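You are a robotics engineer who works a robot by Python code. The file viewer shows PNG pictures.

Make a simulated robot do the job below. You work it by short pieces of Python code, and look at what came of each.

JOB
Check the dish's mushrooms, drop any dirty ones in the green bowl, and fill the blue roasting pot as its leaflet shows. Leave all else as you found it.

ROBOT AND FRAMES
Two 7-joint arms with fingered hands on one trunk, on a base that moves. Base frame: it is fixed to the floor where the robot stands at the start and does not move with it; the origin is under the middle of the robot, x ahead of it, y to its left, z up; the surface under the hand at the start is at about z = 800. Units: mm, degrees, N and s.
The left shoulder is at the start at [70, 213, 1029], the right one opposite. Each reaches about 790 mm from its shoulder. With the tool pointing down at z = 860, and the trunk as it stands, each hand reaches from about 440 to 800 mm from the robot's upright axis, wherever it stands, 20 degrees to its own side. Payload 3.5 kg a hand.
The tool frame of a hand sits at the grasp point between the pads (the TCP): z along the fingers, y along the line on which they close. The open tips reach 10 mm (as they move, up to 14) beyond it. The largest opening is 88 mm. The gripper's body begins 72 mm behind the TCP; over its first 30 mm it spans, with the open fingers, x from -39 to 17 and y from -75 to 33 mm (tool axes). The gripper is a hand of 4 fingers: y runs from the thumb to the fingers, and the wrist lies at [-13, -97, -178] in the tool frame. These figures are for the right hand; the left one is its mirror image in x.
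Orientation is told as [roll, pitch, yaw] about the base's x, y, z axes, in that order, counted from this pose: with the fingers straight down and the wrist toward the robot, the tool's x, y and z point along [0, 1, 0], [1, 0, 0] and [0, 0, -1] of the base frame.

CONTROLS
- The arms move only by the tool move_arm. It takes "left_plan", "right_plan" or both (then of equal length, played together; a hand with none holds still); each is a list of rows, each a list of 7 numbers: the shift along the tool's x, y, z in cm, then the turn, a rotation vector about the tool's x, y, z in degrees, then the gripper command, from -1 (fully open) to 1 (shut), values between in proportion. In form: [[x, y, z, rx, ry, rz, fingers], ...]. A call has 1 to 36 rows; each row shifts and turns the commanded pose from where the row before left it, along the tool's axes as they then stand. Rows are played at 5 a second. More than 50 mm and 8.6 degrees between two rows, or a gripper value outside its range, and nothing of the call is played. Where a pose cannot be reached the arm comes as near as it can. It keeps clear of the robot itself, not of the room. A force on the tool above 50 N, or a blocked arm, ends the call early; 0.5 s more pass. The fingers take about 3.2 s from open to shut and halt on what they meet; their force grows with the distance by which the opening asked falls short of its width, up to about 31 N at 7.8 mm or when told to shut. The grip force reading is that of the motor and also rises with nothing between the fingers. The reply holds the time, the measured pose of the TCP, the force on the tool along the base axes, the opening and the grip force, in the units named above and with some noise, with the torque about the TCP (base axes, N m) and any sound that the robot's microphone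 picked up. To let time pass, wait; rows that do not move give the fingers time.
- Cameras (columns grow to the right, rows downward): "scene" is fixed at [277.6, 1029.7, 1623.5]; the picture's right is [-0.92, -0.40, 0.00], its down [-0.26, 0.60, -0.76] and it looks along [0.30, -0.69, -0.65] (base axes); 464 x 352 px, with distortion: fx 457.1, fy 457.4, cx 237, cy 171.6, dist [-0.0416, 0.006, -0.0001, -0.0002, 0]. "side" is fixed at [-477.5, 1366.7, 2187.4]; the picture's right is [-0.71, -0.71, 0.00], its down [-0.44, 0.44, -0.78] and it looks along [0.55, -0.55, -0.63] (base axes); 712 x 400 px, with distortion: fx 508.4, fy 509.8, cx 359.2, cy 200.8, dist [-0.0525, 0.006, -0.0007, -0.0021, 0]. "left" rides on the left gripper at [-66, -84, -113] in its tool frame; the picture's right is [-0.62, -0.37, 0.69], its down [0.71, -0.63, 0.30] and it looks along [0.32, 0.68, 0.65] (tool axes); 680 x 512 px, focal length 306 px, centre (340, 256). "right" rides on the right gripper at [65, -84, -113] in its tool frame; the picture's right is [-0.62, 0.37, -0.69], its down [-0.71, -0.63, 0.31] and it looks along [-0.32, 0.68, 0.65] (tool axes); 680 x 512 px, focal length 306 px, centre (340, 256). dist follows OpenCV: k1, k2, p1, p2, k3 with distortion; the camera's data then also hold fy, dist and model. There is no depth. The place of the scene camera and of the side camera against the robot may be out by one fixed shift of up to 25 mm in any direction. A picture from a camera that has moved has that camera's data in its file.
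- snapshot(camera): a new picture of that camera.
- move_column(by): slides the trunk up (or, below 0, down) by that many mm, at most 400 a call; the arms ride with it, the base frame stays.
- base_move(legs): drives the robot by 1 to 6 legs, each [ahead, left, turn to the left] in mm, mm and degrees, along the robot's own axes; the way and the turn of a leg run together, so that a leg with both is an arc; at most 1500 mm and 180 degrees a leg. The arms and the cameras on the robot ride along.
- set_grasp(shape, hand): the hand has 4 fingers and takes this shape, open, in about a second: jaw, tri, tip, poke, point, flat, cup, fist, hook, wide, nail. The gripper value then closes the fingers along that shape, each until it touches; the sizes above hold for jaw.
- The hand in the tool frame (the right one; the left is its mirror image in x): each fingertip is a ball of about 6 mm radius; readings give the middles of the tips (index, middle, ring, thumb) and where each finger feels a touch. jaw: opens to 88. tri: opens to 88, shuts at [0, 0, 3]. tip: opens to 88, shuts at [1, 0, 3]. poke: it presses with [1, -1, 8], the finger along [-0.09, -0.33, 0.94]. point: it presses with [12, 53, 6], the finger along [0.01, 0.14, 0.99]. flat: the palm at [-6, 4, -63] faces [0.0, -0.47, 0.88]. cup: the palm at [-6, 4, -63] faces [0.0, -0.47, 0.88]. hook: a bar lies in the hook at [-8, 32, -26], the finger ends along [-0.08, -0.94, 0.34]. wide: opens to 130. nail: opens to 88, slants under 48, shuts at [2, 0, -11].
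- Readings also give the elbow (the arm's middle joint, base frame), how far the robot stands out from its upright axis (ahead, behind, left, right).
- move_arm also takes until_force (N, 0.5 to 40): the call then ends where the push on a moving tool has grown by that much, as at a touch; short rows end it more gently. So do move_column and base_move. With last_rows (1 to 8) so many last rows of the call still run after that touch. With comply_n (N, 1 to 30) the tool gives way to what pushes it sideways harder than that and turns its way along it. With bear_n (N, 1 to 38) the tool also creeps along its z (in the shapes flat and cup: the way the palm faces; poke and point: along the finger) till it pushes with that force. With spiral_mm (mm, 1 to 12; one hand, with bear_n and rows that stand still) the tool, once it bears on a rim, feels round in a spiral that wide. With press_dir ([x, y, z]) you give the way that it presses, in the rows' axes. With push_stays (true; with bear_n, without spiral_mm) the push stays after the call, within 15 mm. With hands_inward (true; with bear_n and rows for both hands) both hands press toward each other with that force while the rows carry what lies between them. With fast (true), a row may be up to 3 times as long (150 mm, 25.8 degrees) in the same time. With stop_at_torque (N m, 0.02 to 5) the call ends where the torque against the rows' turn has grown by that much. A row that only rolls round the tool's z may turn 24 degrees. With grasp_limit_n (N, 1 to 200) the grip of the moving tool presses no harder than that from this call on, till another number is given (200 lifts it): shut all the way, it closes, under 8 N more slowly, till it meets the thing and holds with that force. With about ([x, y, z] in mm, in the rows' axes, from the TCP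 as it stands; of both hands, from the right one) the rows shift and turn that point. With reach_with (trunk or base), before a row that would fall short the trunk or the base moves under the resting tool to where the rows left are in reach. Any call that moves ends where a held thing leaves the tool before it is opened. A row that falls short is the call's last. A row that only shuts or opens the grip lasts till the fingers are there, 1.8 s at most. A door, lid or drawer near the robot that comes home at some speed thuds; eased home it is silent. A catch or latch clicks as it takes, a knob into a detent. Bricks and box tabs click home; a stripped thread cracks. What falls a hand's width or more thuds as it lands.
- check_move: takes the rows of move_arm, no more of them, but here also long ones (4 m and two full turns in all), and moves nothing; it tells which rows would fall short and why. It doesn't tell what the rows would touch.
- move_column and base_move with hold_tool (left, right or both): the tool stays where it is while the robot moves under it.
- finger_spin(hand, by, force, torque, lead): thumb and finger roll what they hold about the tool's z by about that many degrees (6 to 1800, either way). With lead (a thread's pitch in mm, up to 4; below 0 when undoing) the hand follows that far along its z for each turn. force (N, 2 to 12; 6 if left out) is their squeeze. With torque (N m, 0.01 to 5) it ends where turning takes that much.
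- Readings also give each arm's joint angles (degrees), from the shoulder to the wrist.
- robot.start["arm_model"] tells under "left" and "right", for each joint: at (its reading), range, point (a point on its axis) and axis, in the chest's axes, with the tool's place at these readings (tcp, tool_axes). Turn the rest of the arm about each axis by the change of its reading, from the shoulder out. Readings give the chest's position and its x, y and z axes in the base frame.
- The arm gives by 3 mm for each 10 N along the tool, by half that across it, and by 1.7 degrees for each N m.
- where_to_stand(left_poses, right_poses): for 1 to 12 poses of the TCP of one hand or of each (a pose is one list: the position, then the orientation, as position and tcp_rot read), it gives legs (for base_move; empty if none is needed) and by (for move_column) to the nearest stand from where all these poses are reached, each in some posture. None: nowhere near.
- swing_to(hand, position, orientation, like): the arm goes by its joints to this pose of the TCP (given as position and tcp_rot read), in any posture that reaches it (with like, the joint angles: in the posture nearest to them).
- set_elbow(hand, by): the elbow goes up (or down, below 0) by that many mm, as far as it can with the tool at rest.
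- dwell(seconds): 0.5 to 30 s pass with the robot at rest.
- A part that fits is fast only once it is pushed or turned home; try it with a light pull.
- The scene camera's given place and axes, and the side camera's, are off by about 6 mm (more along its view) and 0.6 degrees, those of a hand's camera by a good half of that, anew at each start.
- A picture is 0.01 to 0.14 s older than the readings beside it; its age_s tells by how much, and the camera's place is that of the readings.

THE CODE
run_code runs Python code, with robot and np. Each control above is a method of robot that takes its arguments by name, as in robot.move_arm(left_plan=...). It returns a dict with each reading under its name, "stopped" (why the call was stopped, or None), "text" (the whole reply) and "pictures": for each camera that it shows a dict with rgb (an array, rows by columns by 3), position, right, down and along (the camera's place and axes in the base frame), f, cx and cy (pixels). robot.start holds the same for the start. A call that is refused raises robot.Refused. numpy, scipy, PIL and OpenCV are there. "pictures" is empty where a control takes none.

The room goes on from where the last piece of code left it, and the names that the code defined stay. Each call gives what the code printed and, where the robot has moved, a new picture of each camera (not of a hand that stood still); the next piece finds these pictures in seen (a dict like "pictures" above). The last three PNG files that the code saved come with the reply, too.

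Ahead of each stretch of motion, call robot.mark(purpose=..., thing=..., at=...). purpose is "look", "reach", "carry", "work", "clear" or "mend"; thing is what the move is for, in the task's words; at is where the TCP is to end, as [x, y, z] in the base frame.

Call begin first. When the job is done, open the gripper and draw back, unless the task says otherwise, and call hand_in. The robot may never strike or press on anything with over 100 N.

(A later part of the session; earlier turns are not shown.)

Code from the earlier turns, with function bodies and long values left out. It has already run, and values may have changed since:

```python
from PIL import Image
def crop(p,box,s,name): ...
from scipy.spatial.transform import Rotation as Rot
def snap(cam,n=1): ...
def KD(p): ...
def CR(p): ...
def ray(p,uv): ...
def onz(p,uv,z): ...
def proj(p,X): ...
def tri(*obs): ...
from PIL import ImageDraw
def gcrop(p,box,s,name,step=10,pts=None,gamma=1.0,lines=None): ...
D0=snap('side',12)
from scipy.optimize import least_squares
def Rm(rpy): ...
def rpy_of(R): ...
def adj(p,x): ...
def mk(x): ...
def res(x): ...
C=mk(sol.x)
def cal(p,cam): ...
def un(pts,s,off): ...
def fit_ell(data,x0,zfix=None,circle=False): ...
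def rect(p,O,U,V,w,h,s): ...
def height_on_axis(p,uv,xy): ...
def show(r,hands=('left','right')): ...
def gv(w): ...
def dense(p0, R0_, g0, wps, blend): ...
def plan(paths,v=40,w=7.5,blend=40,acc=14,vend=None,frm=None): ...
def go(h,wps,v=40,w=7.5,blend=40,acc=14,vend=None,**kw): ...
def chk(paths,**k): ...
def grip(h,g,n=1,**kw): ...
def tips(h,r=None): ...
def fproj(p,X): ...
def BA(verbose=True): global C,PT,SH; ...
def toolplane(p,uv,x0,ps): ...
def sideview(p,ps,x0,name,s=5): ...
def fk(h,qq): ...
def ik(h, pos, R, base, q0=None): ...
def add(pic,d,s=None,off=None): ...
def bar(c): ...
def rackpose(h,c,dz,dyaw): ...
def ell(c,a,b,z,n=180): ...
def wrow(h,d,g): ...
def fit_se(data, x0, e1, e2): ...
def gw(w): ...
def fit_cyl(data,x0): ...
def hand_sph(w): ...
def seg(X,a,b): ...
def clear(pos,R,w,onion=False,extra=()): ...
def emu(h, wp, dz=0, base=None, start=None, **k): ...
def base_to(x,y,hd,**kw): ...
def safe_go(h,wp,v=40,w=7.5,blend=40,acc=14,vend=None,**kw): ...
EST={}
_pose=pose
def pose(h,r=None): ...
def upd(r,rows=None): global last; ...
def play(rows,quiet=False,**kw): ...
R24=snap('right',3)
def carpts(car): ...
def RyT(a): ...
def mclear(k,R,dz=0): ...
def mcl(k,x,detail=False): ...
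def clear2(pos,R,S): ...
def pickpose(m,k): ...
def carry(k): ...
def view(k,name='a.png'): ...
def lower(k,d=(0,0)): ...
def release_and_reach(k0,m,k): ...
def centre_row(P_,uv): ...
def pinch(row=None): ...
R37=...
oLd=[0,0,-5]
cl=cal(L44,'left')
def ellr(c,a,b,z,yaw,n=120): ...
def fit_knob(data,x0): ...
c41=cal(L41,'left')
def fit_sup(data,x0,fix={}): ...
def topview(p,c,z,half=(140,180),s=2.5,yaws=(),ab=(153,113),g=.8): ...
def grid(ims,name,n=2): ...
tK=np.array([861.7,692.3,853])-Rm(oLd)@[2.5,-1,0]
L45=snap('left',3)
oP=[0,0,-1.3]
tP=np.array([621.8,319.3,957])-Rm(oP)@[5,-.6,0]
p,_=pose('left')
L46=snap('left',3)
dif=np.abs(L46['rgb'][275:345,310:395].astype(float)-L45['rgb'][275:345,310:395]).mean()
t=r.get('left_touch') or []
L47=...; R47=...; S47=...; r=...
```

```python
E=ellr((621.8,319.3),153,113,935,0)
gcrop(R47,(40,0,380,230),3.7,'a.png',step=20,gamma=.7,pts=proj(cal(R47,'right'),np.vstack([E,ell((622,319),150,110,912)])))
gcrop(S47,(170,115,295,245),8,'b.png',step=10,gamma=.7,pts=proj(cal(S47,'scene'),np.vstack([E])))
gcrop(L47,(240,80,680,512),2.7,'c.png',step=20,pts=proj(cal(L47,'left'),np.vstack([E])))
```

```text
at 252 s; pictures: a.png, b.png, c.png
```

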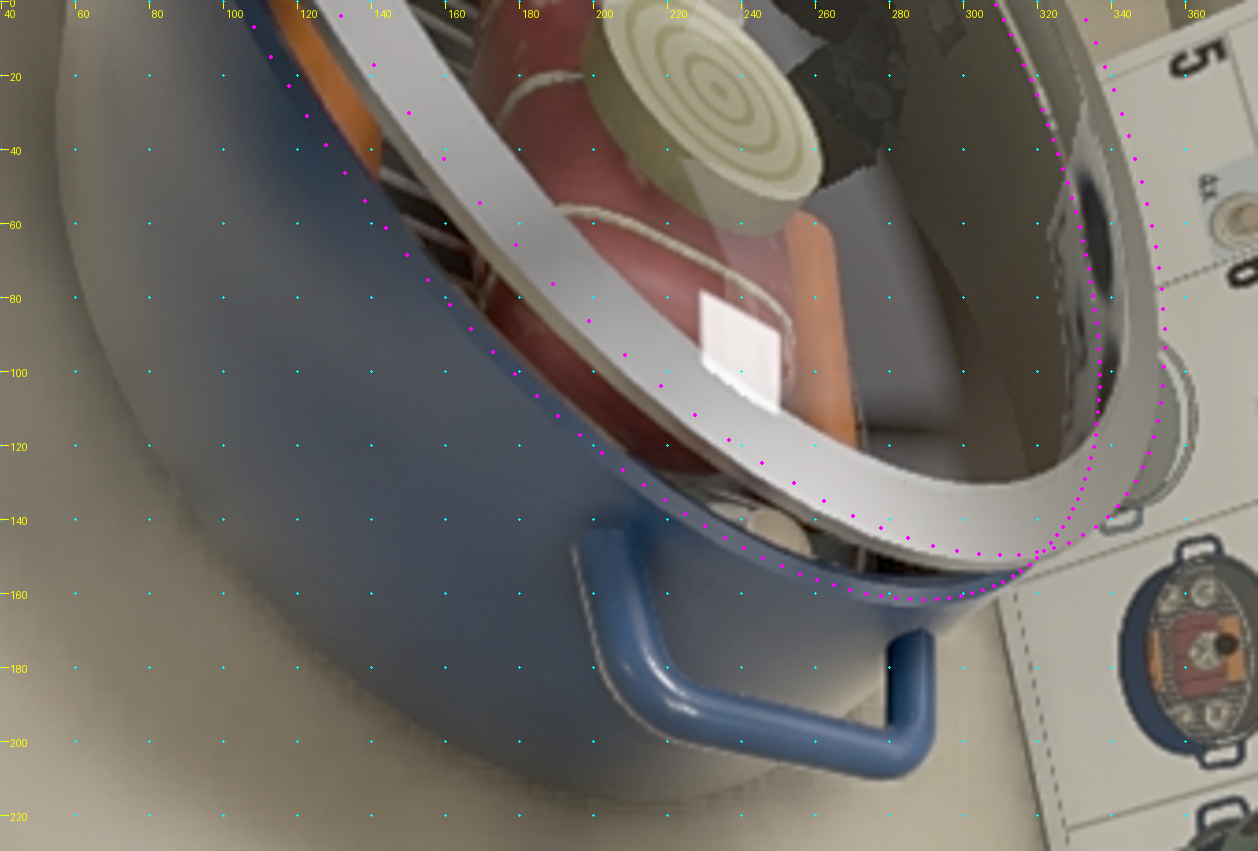

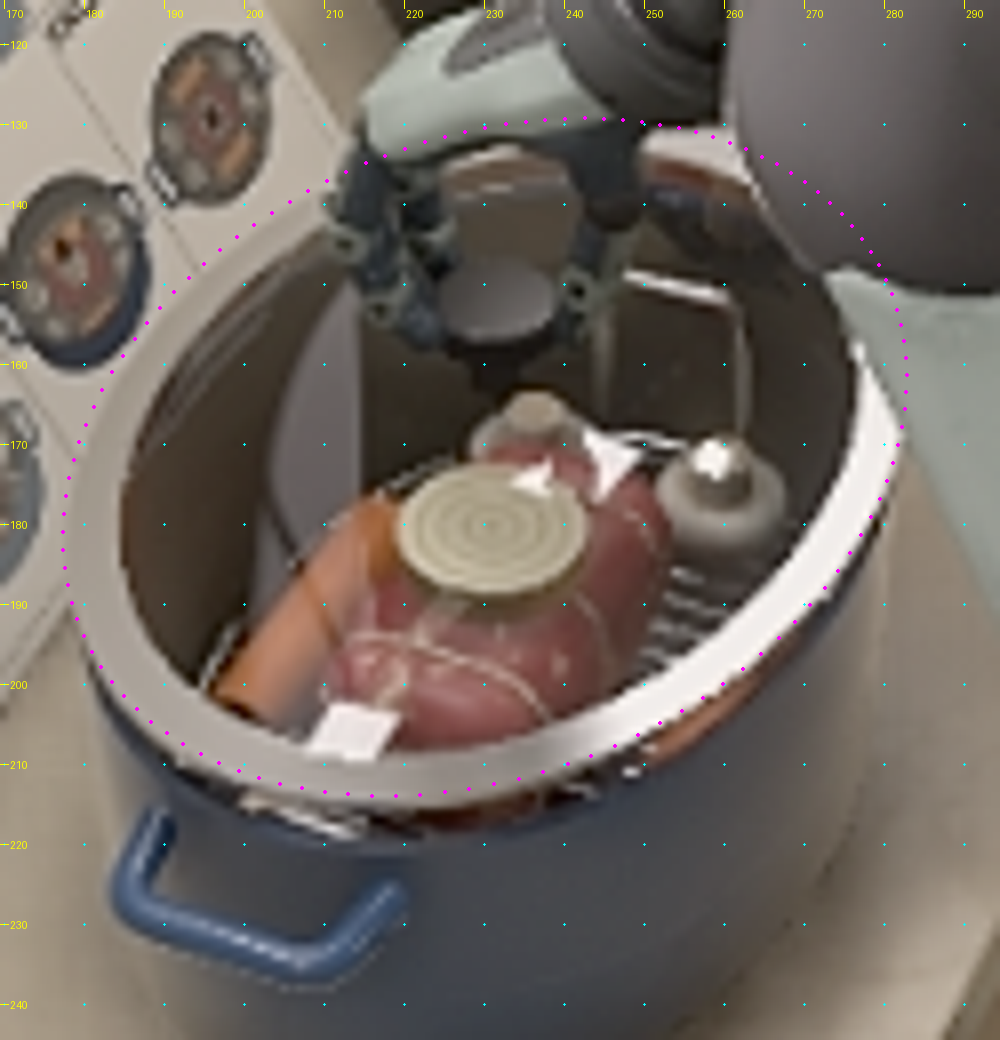

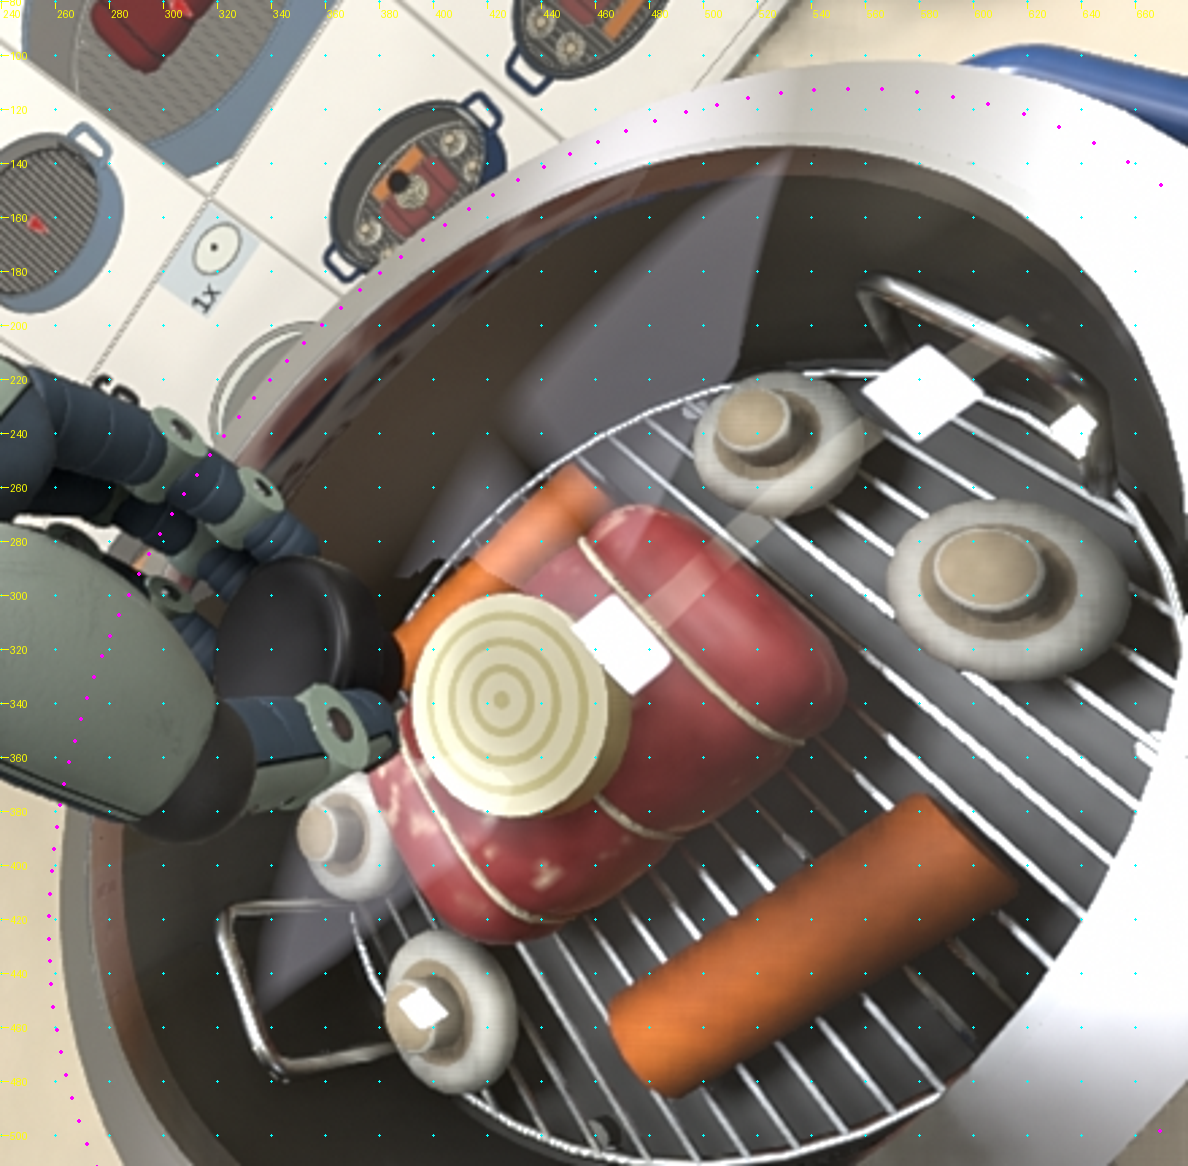

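```python
dR=un([(322,5),(385,110),(470,232),(560,335),(660,428),(760,495),(860,542),(980,564),(1070,545),(1135,480),(1160,370),(1150,240),(1115,100),(1078,8)],3.7,(40,0))
dS=un([(315,190),(230,252),(150,335),(90,430),(62,540),(80,640),(140,720),(240,782),(400,808),(520,790),(640,745),(760,660),(850,555),(897,450),(700,128)],8,(170,115))
dL=un([(250,395),(350,288),(480,185),(620,112),(760,71),(880,60),(1000,73),(1100,103),(1180,145),(64,810),(60,920),(75,1060),(115,1162),(1185,1115),(1142,1162)],2.7,(240,80))
def fit_lid(data,x0,ab=(153,113)):
    rays=[(ray(p,uv),w) for p,uvs,w in data for uv in uvs];O=np.array([r[0][0] for r in rays]);D=np.array([r[0][1] for r in rays]);W=np.array([r[1] for r in rays])
    def f(x):
        R=Rot.from_euler('xyz',x[3:6],degrees=True).as_matrix();o=(O-x[:3])@R;d=D@R;X=o-d*(o[:,2]/d[:,2])[:,None]
        k=np.hypot(X[:,0]/x[7],X[:,1]/x[6]);return np.r_[W*(1-1/k)*np.linalg.norm(X,axis=1),(x[6:]-ab)*.5]
    s=least_squares(f,np.r_[x0,ab]);return s.x,s.fun
print(*fit_lid([(cal(R47,'right'),dR,1),(cal(S47,'scene'),dS,.5),(cal(L47,'left'),dL,1)],[622,319,933,0,0,0]))
pR47=un([(255,5),(340,140),(440,280),(540,385),(640,475),(760,548),(900,590),(1000,580)],3.7,(40,0))
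print('pot by right cam',*fit_sup([(cal(R47,'right'),pR47)],[622,319,912,148.5,107.5,0,2],{2:912.5,3:148.5,4:107.5,5:0,6:2}))
print('onion',onz(cal(L47,'left'),un([(501,700)],2.7,(240,80))[0],893),onz(cal(R47,'right'),un([(722,92)],3.7,(40,0))[0],893),onz(cal(S47,'scene'),un([(492,526)],8,(170,115))[0],893))
for uv in[(752,420),(990,567),(325,836),(417,1015)]: print('mush',onz(cal(L47,'left'),un([uv],2.7,(240,80))[0],855)-[622,319,0])
```

```text
[621.3 316.7 933.2  -1.   -1.8  -0.9 155.9 111.3] [-2.7 -1.6  0.2  1.3  2.2  1.4  0.4 -1.4 -1.9 -1.9 -2.6 -2.7 -0.8 -0.8 -1.4 -1.5 -1.   0.   0.9  0.8 -0.  -0.3 -0.2 -0.2  0.1 -0.2 -0.1 -0.1 -2.   2.7  2.6
  3.1  2.5  1.4  0.4 -0.5 -0.6 -0.6  1.2 -1.1  0.6 -0.   0.9  1.   1.5 -0.9]
pot by right cam [622.21, 318.57, 912.5, 148.5, 107.5, 0.0, 2.0] 0.49
onion [627.  318.5 893. ] [624.7 317.9 893. ] [623.6 318.5 893. ]
mush [ 31.9 -96.1 855. ]
mush [ -32.3 -100.1  855. ]
mush [ 29.7  96.2 855. ]
mush [-30.7  93.5 855. ]
at 252 s; pictures: none, as the robot has not moved
```

```python
p,R=pose('left');R2=Rot.from_euler('xyz',[.7,1.2,.7],degrees=True).as_matrix()@R;q=p+[1.3,1.5,0]
r=safe_go('left',[(q+[0,0,-7],R2),(q+[0,0,-30],R2)],v=3,blend=3,until_force=7)
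L48=snap('left',4);R48=snap('right',4);S48=snap('scene',8)
E=ellr((622,319),153,113,915,0)
gcrop(R48,(40,0,380,230),3.7,'a.png',step=20,gamma=.7,pts=proj(cal(R48,'right'),E))
gcrop(S48,(170,115,295,245),8,'b.png',step=10,gamma=.7,pts=proj(cal(S48,'scene'),E))
```

```text
rows 11
t 253.9 stopped: stopped in row 9 (left hand): the force on the tool changed by as much as was asked; the commanded pose now lies on the row's line, as far along as the tool got base [175.1, 394.8, 0.2] chest [178.3, 393.4, 1029.7]
left position=[622.7, 314.0, 959.3] tcp_rot=[0.8, 0.7, -0.5] ft_force=[0.1, 0.1, -4.5] torque=[-0.01, -0.08, -0.04] width=23.1 grasp_force=28.4 q [142.5, -8.4, 70.6, 96.4, 66.6, -13.5, 13.7]
   left_touch [[-2.4, 16.1, 4.1], [9.1, 17.0, 3.5], [19.2, 9.1, 0.2], [-0.1, -17.7, 3.4]]
   left joints allow a turn about the tool's z of [180.0, -10.0]
   stopped in row 9 (left hand) the force on the tool changed by as much as was asked; the commanded pose now lies on the row's line, as far along as the tool got
at 254 s; pictures: scene, left, side, a.png, b.png
```

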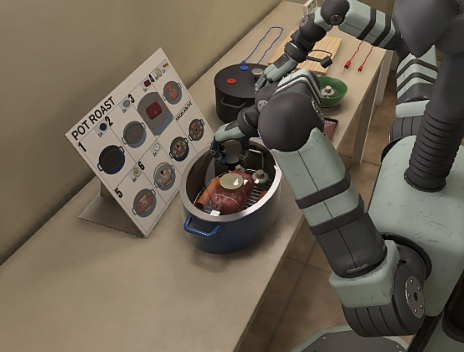

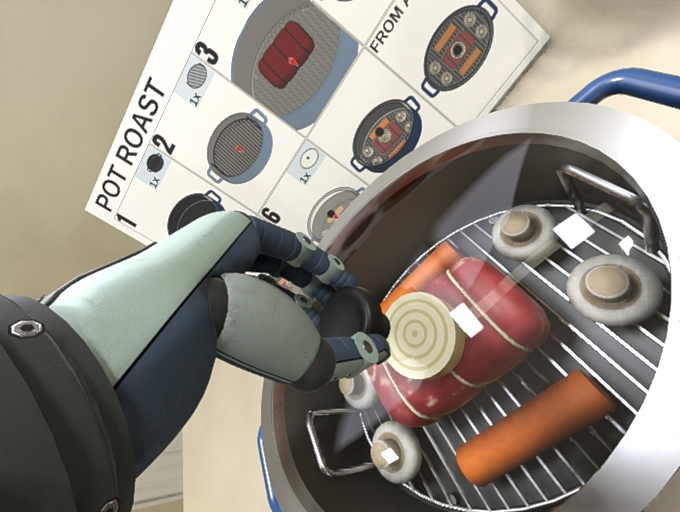

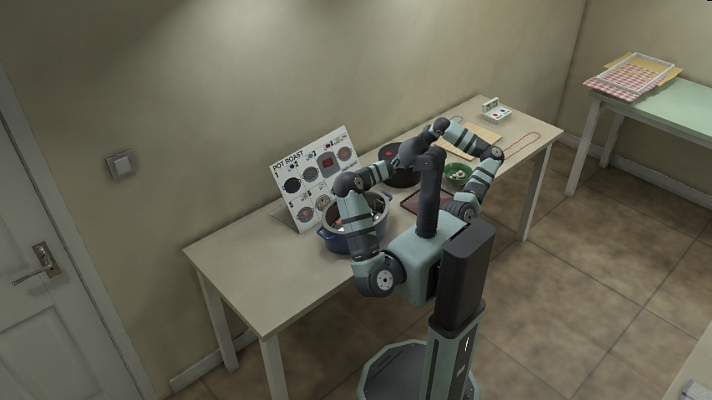

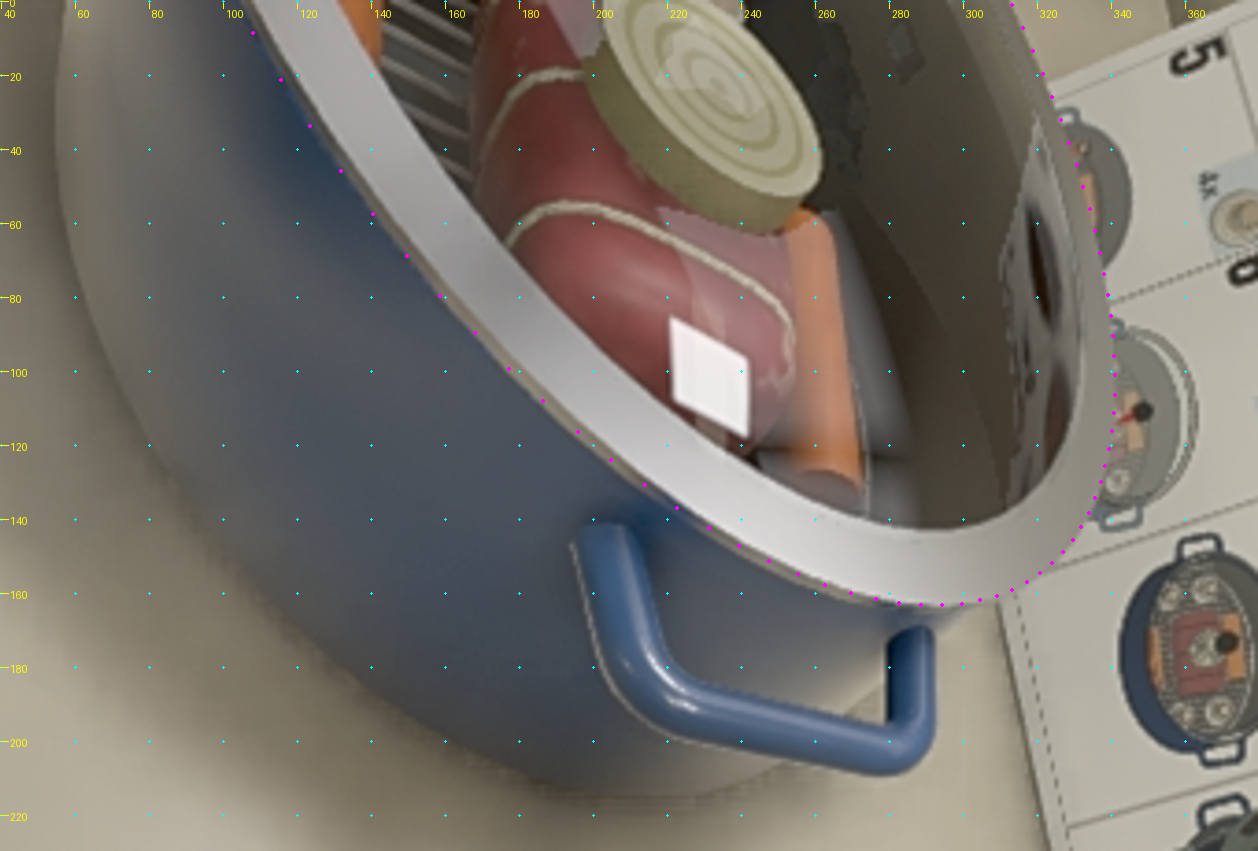

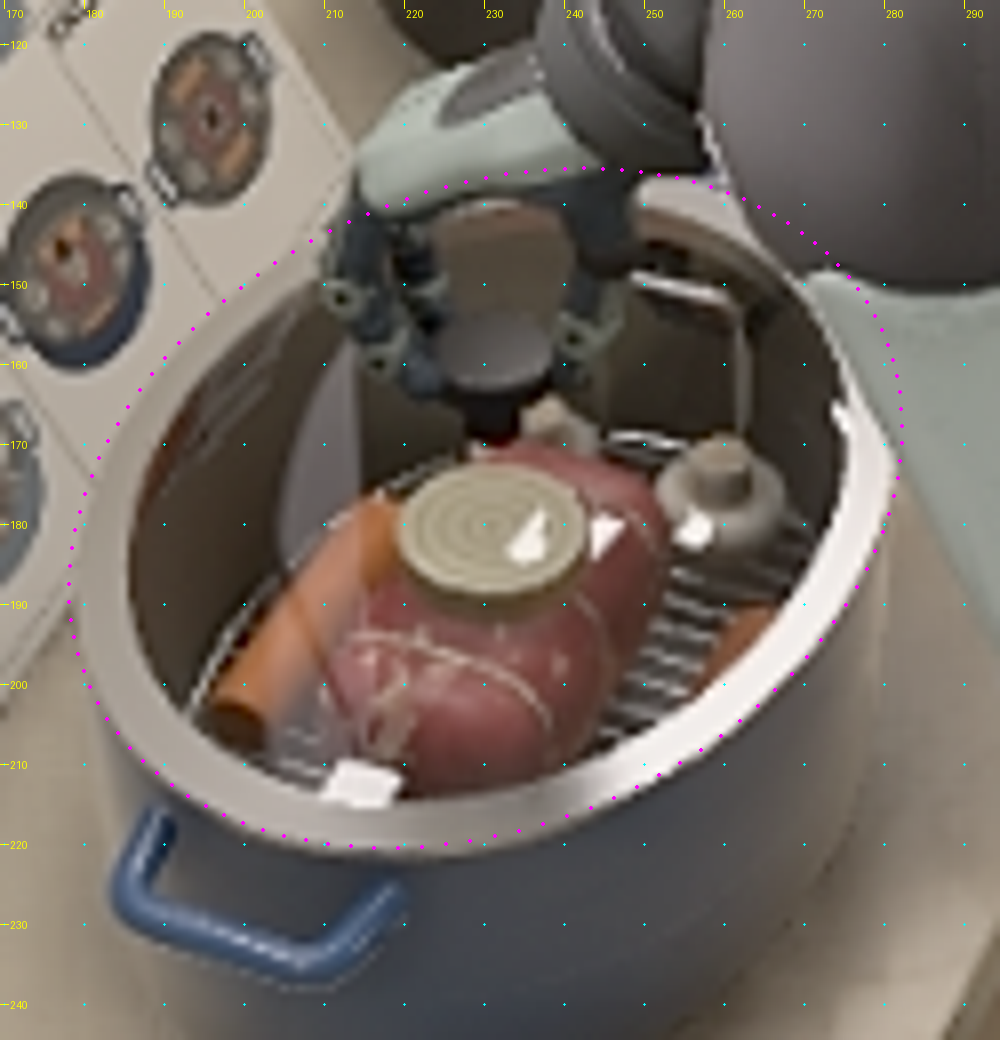

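```python
robot.mark(purpose='clear',thing='lid',at=[590,600,1020])
r=play({'left':[[0,0,.12,0,0,0,1],[0,0,0,0,0,0,gv(58)]]})
p,R=pose('left')
r=safe_go('left',[(p+[0,0,60],R,gv(66)),([590,600,1015],[0,0,0],-1)],blend=35,acc=8,vend=10)
L49=snap('left',4);R49=snap('right',4);S49=snap('scene',10);D49=snap('side',10)
gcrop(R49,(40,0,380,230),3.7,'a.png',step=0,gamma=.7,pts=proj(cal(R49,'right'),E))
grid([Image.fromarray(x['rgb']).crop((180,80,580,340)).resize((1200,780),Image.BICUBIC) for x in(D0,D49)],'b.png',n=1)
gcrop(L49,(380,0,680,330),3.3,'c.png',step=0,pts=proj(cal(L49,'left'),E))
```

```text
rows 2
t 255.8 stopped: None base [175.1, 394.8, 0.2] chest [177.9, 394.2, 1030.3]
left position=[623.4, 314.2, 957.8] tcp_rot=[0.7, 0.9, -0.5] ft_force=[0.4, 0.2, -0.2] torque=[0.01, -0.01, 0.01] width=58.5 grasp_force=0.0 q [142.3, -8.4, 70.4, 96.4, 66.4, -13.3, 13.8]
   left joints allow a turn about the tool's z of [180.0, -10.0]
rows 13
t 258.8 stopped: None base [175.1, 394.8, 0.2] chest [177.1, 395.6, 1030.8]
left position=[591.7, 601.8, 1013.9] tcp_rot=[-0.1, 0.1, -0.2] ft_force=[-0.4, 0.7, 0.2] torque=[0.01, 0.01, 0.0] width=82.7 grasp_force=0.0 q [159.0, 47.4, 61.5, 129.0, 73.1, -13.9, -12.1]
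   left joints allow a turn about the tool's z of [220.0, -110.0]
at 259 s; pictures: scene, left, side, a.png, b.png, c.png
```

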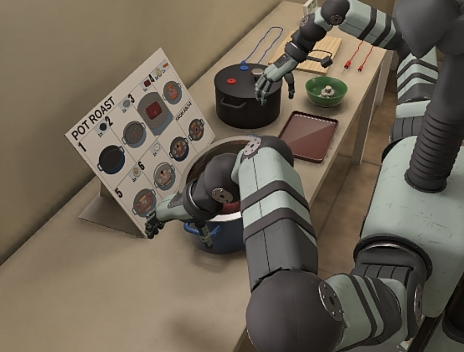

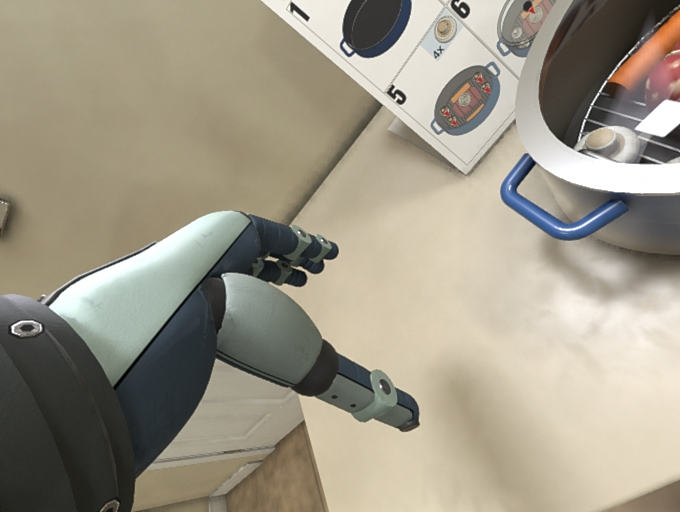

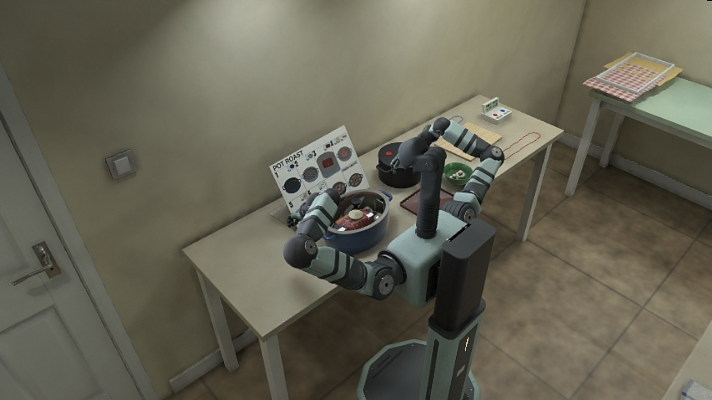

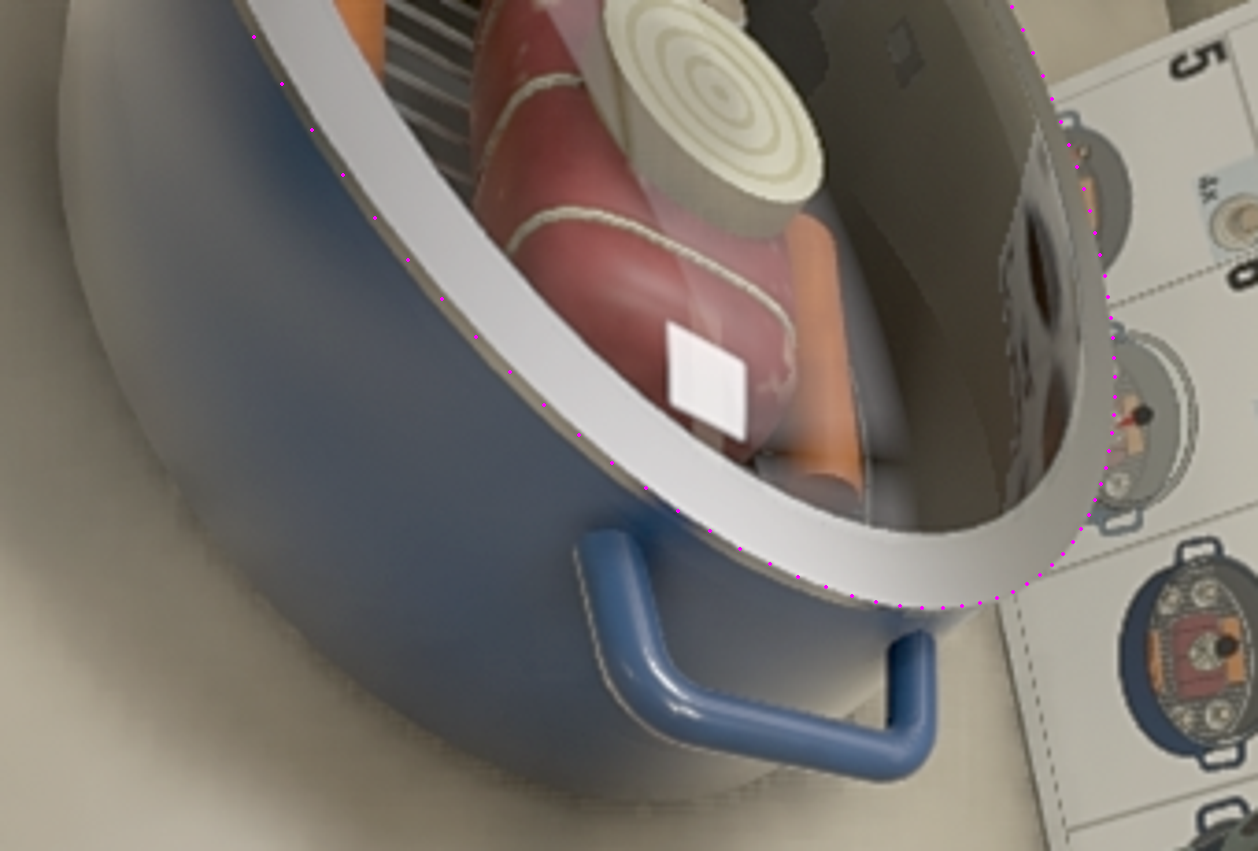

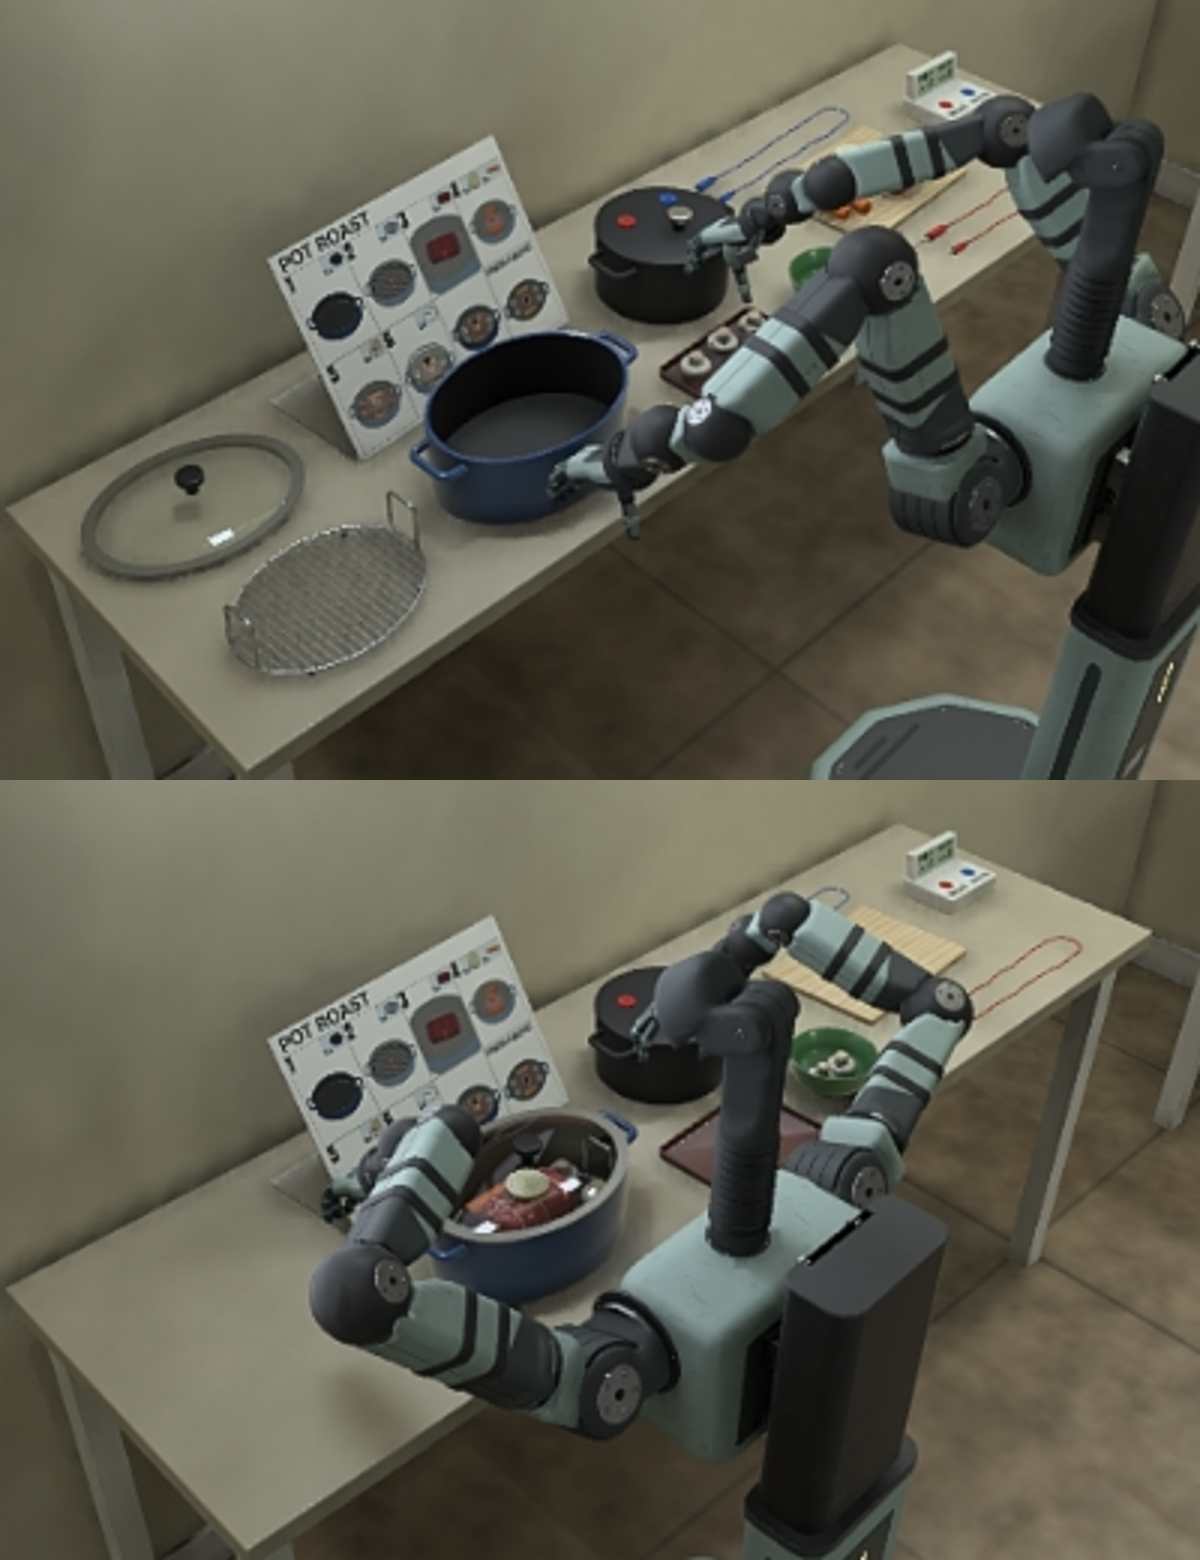

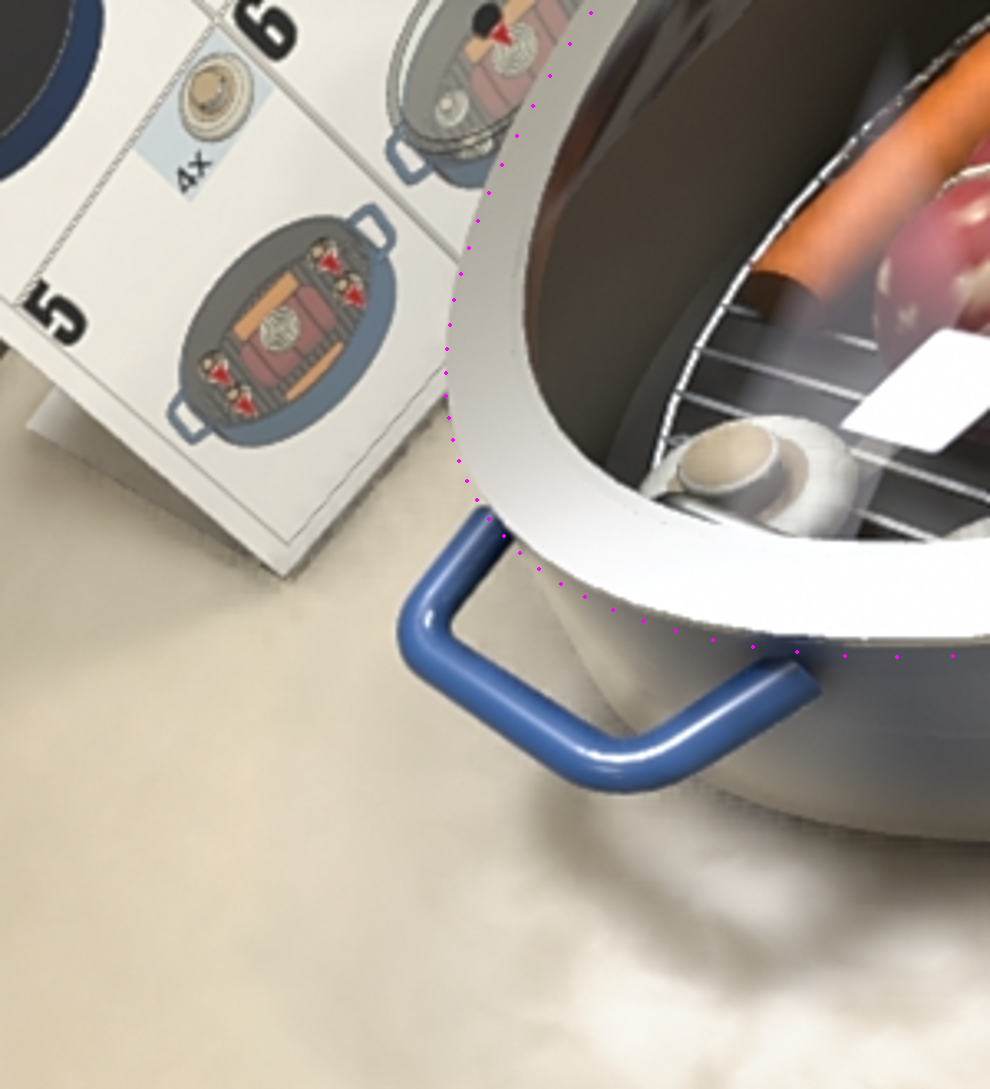

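Request:
hand_in()

```text
Handed in.
```

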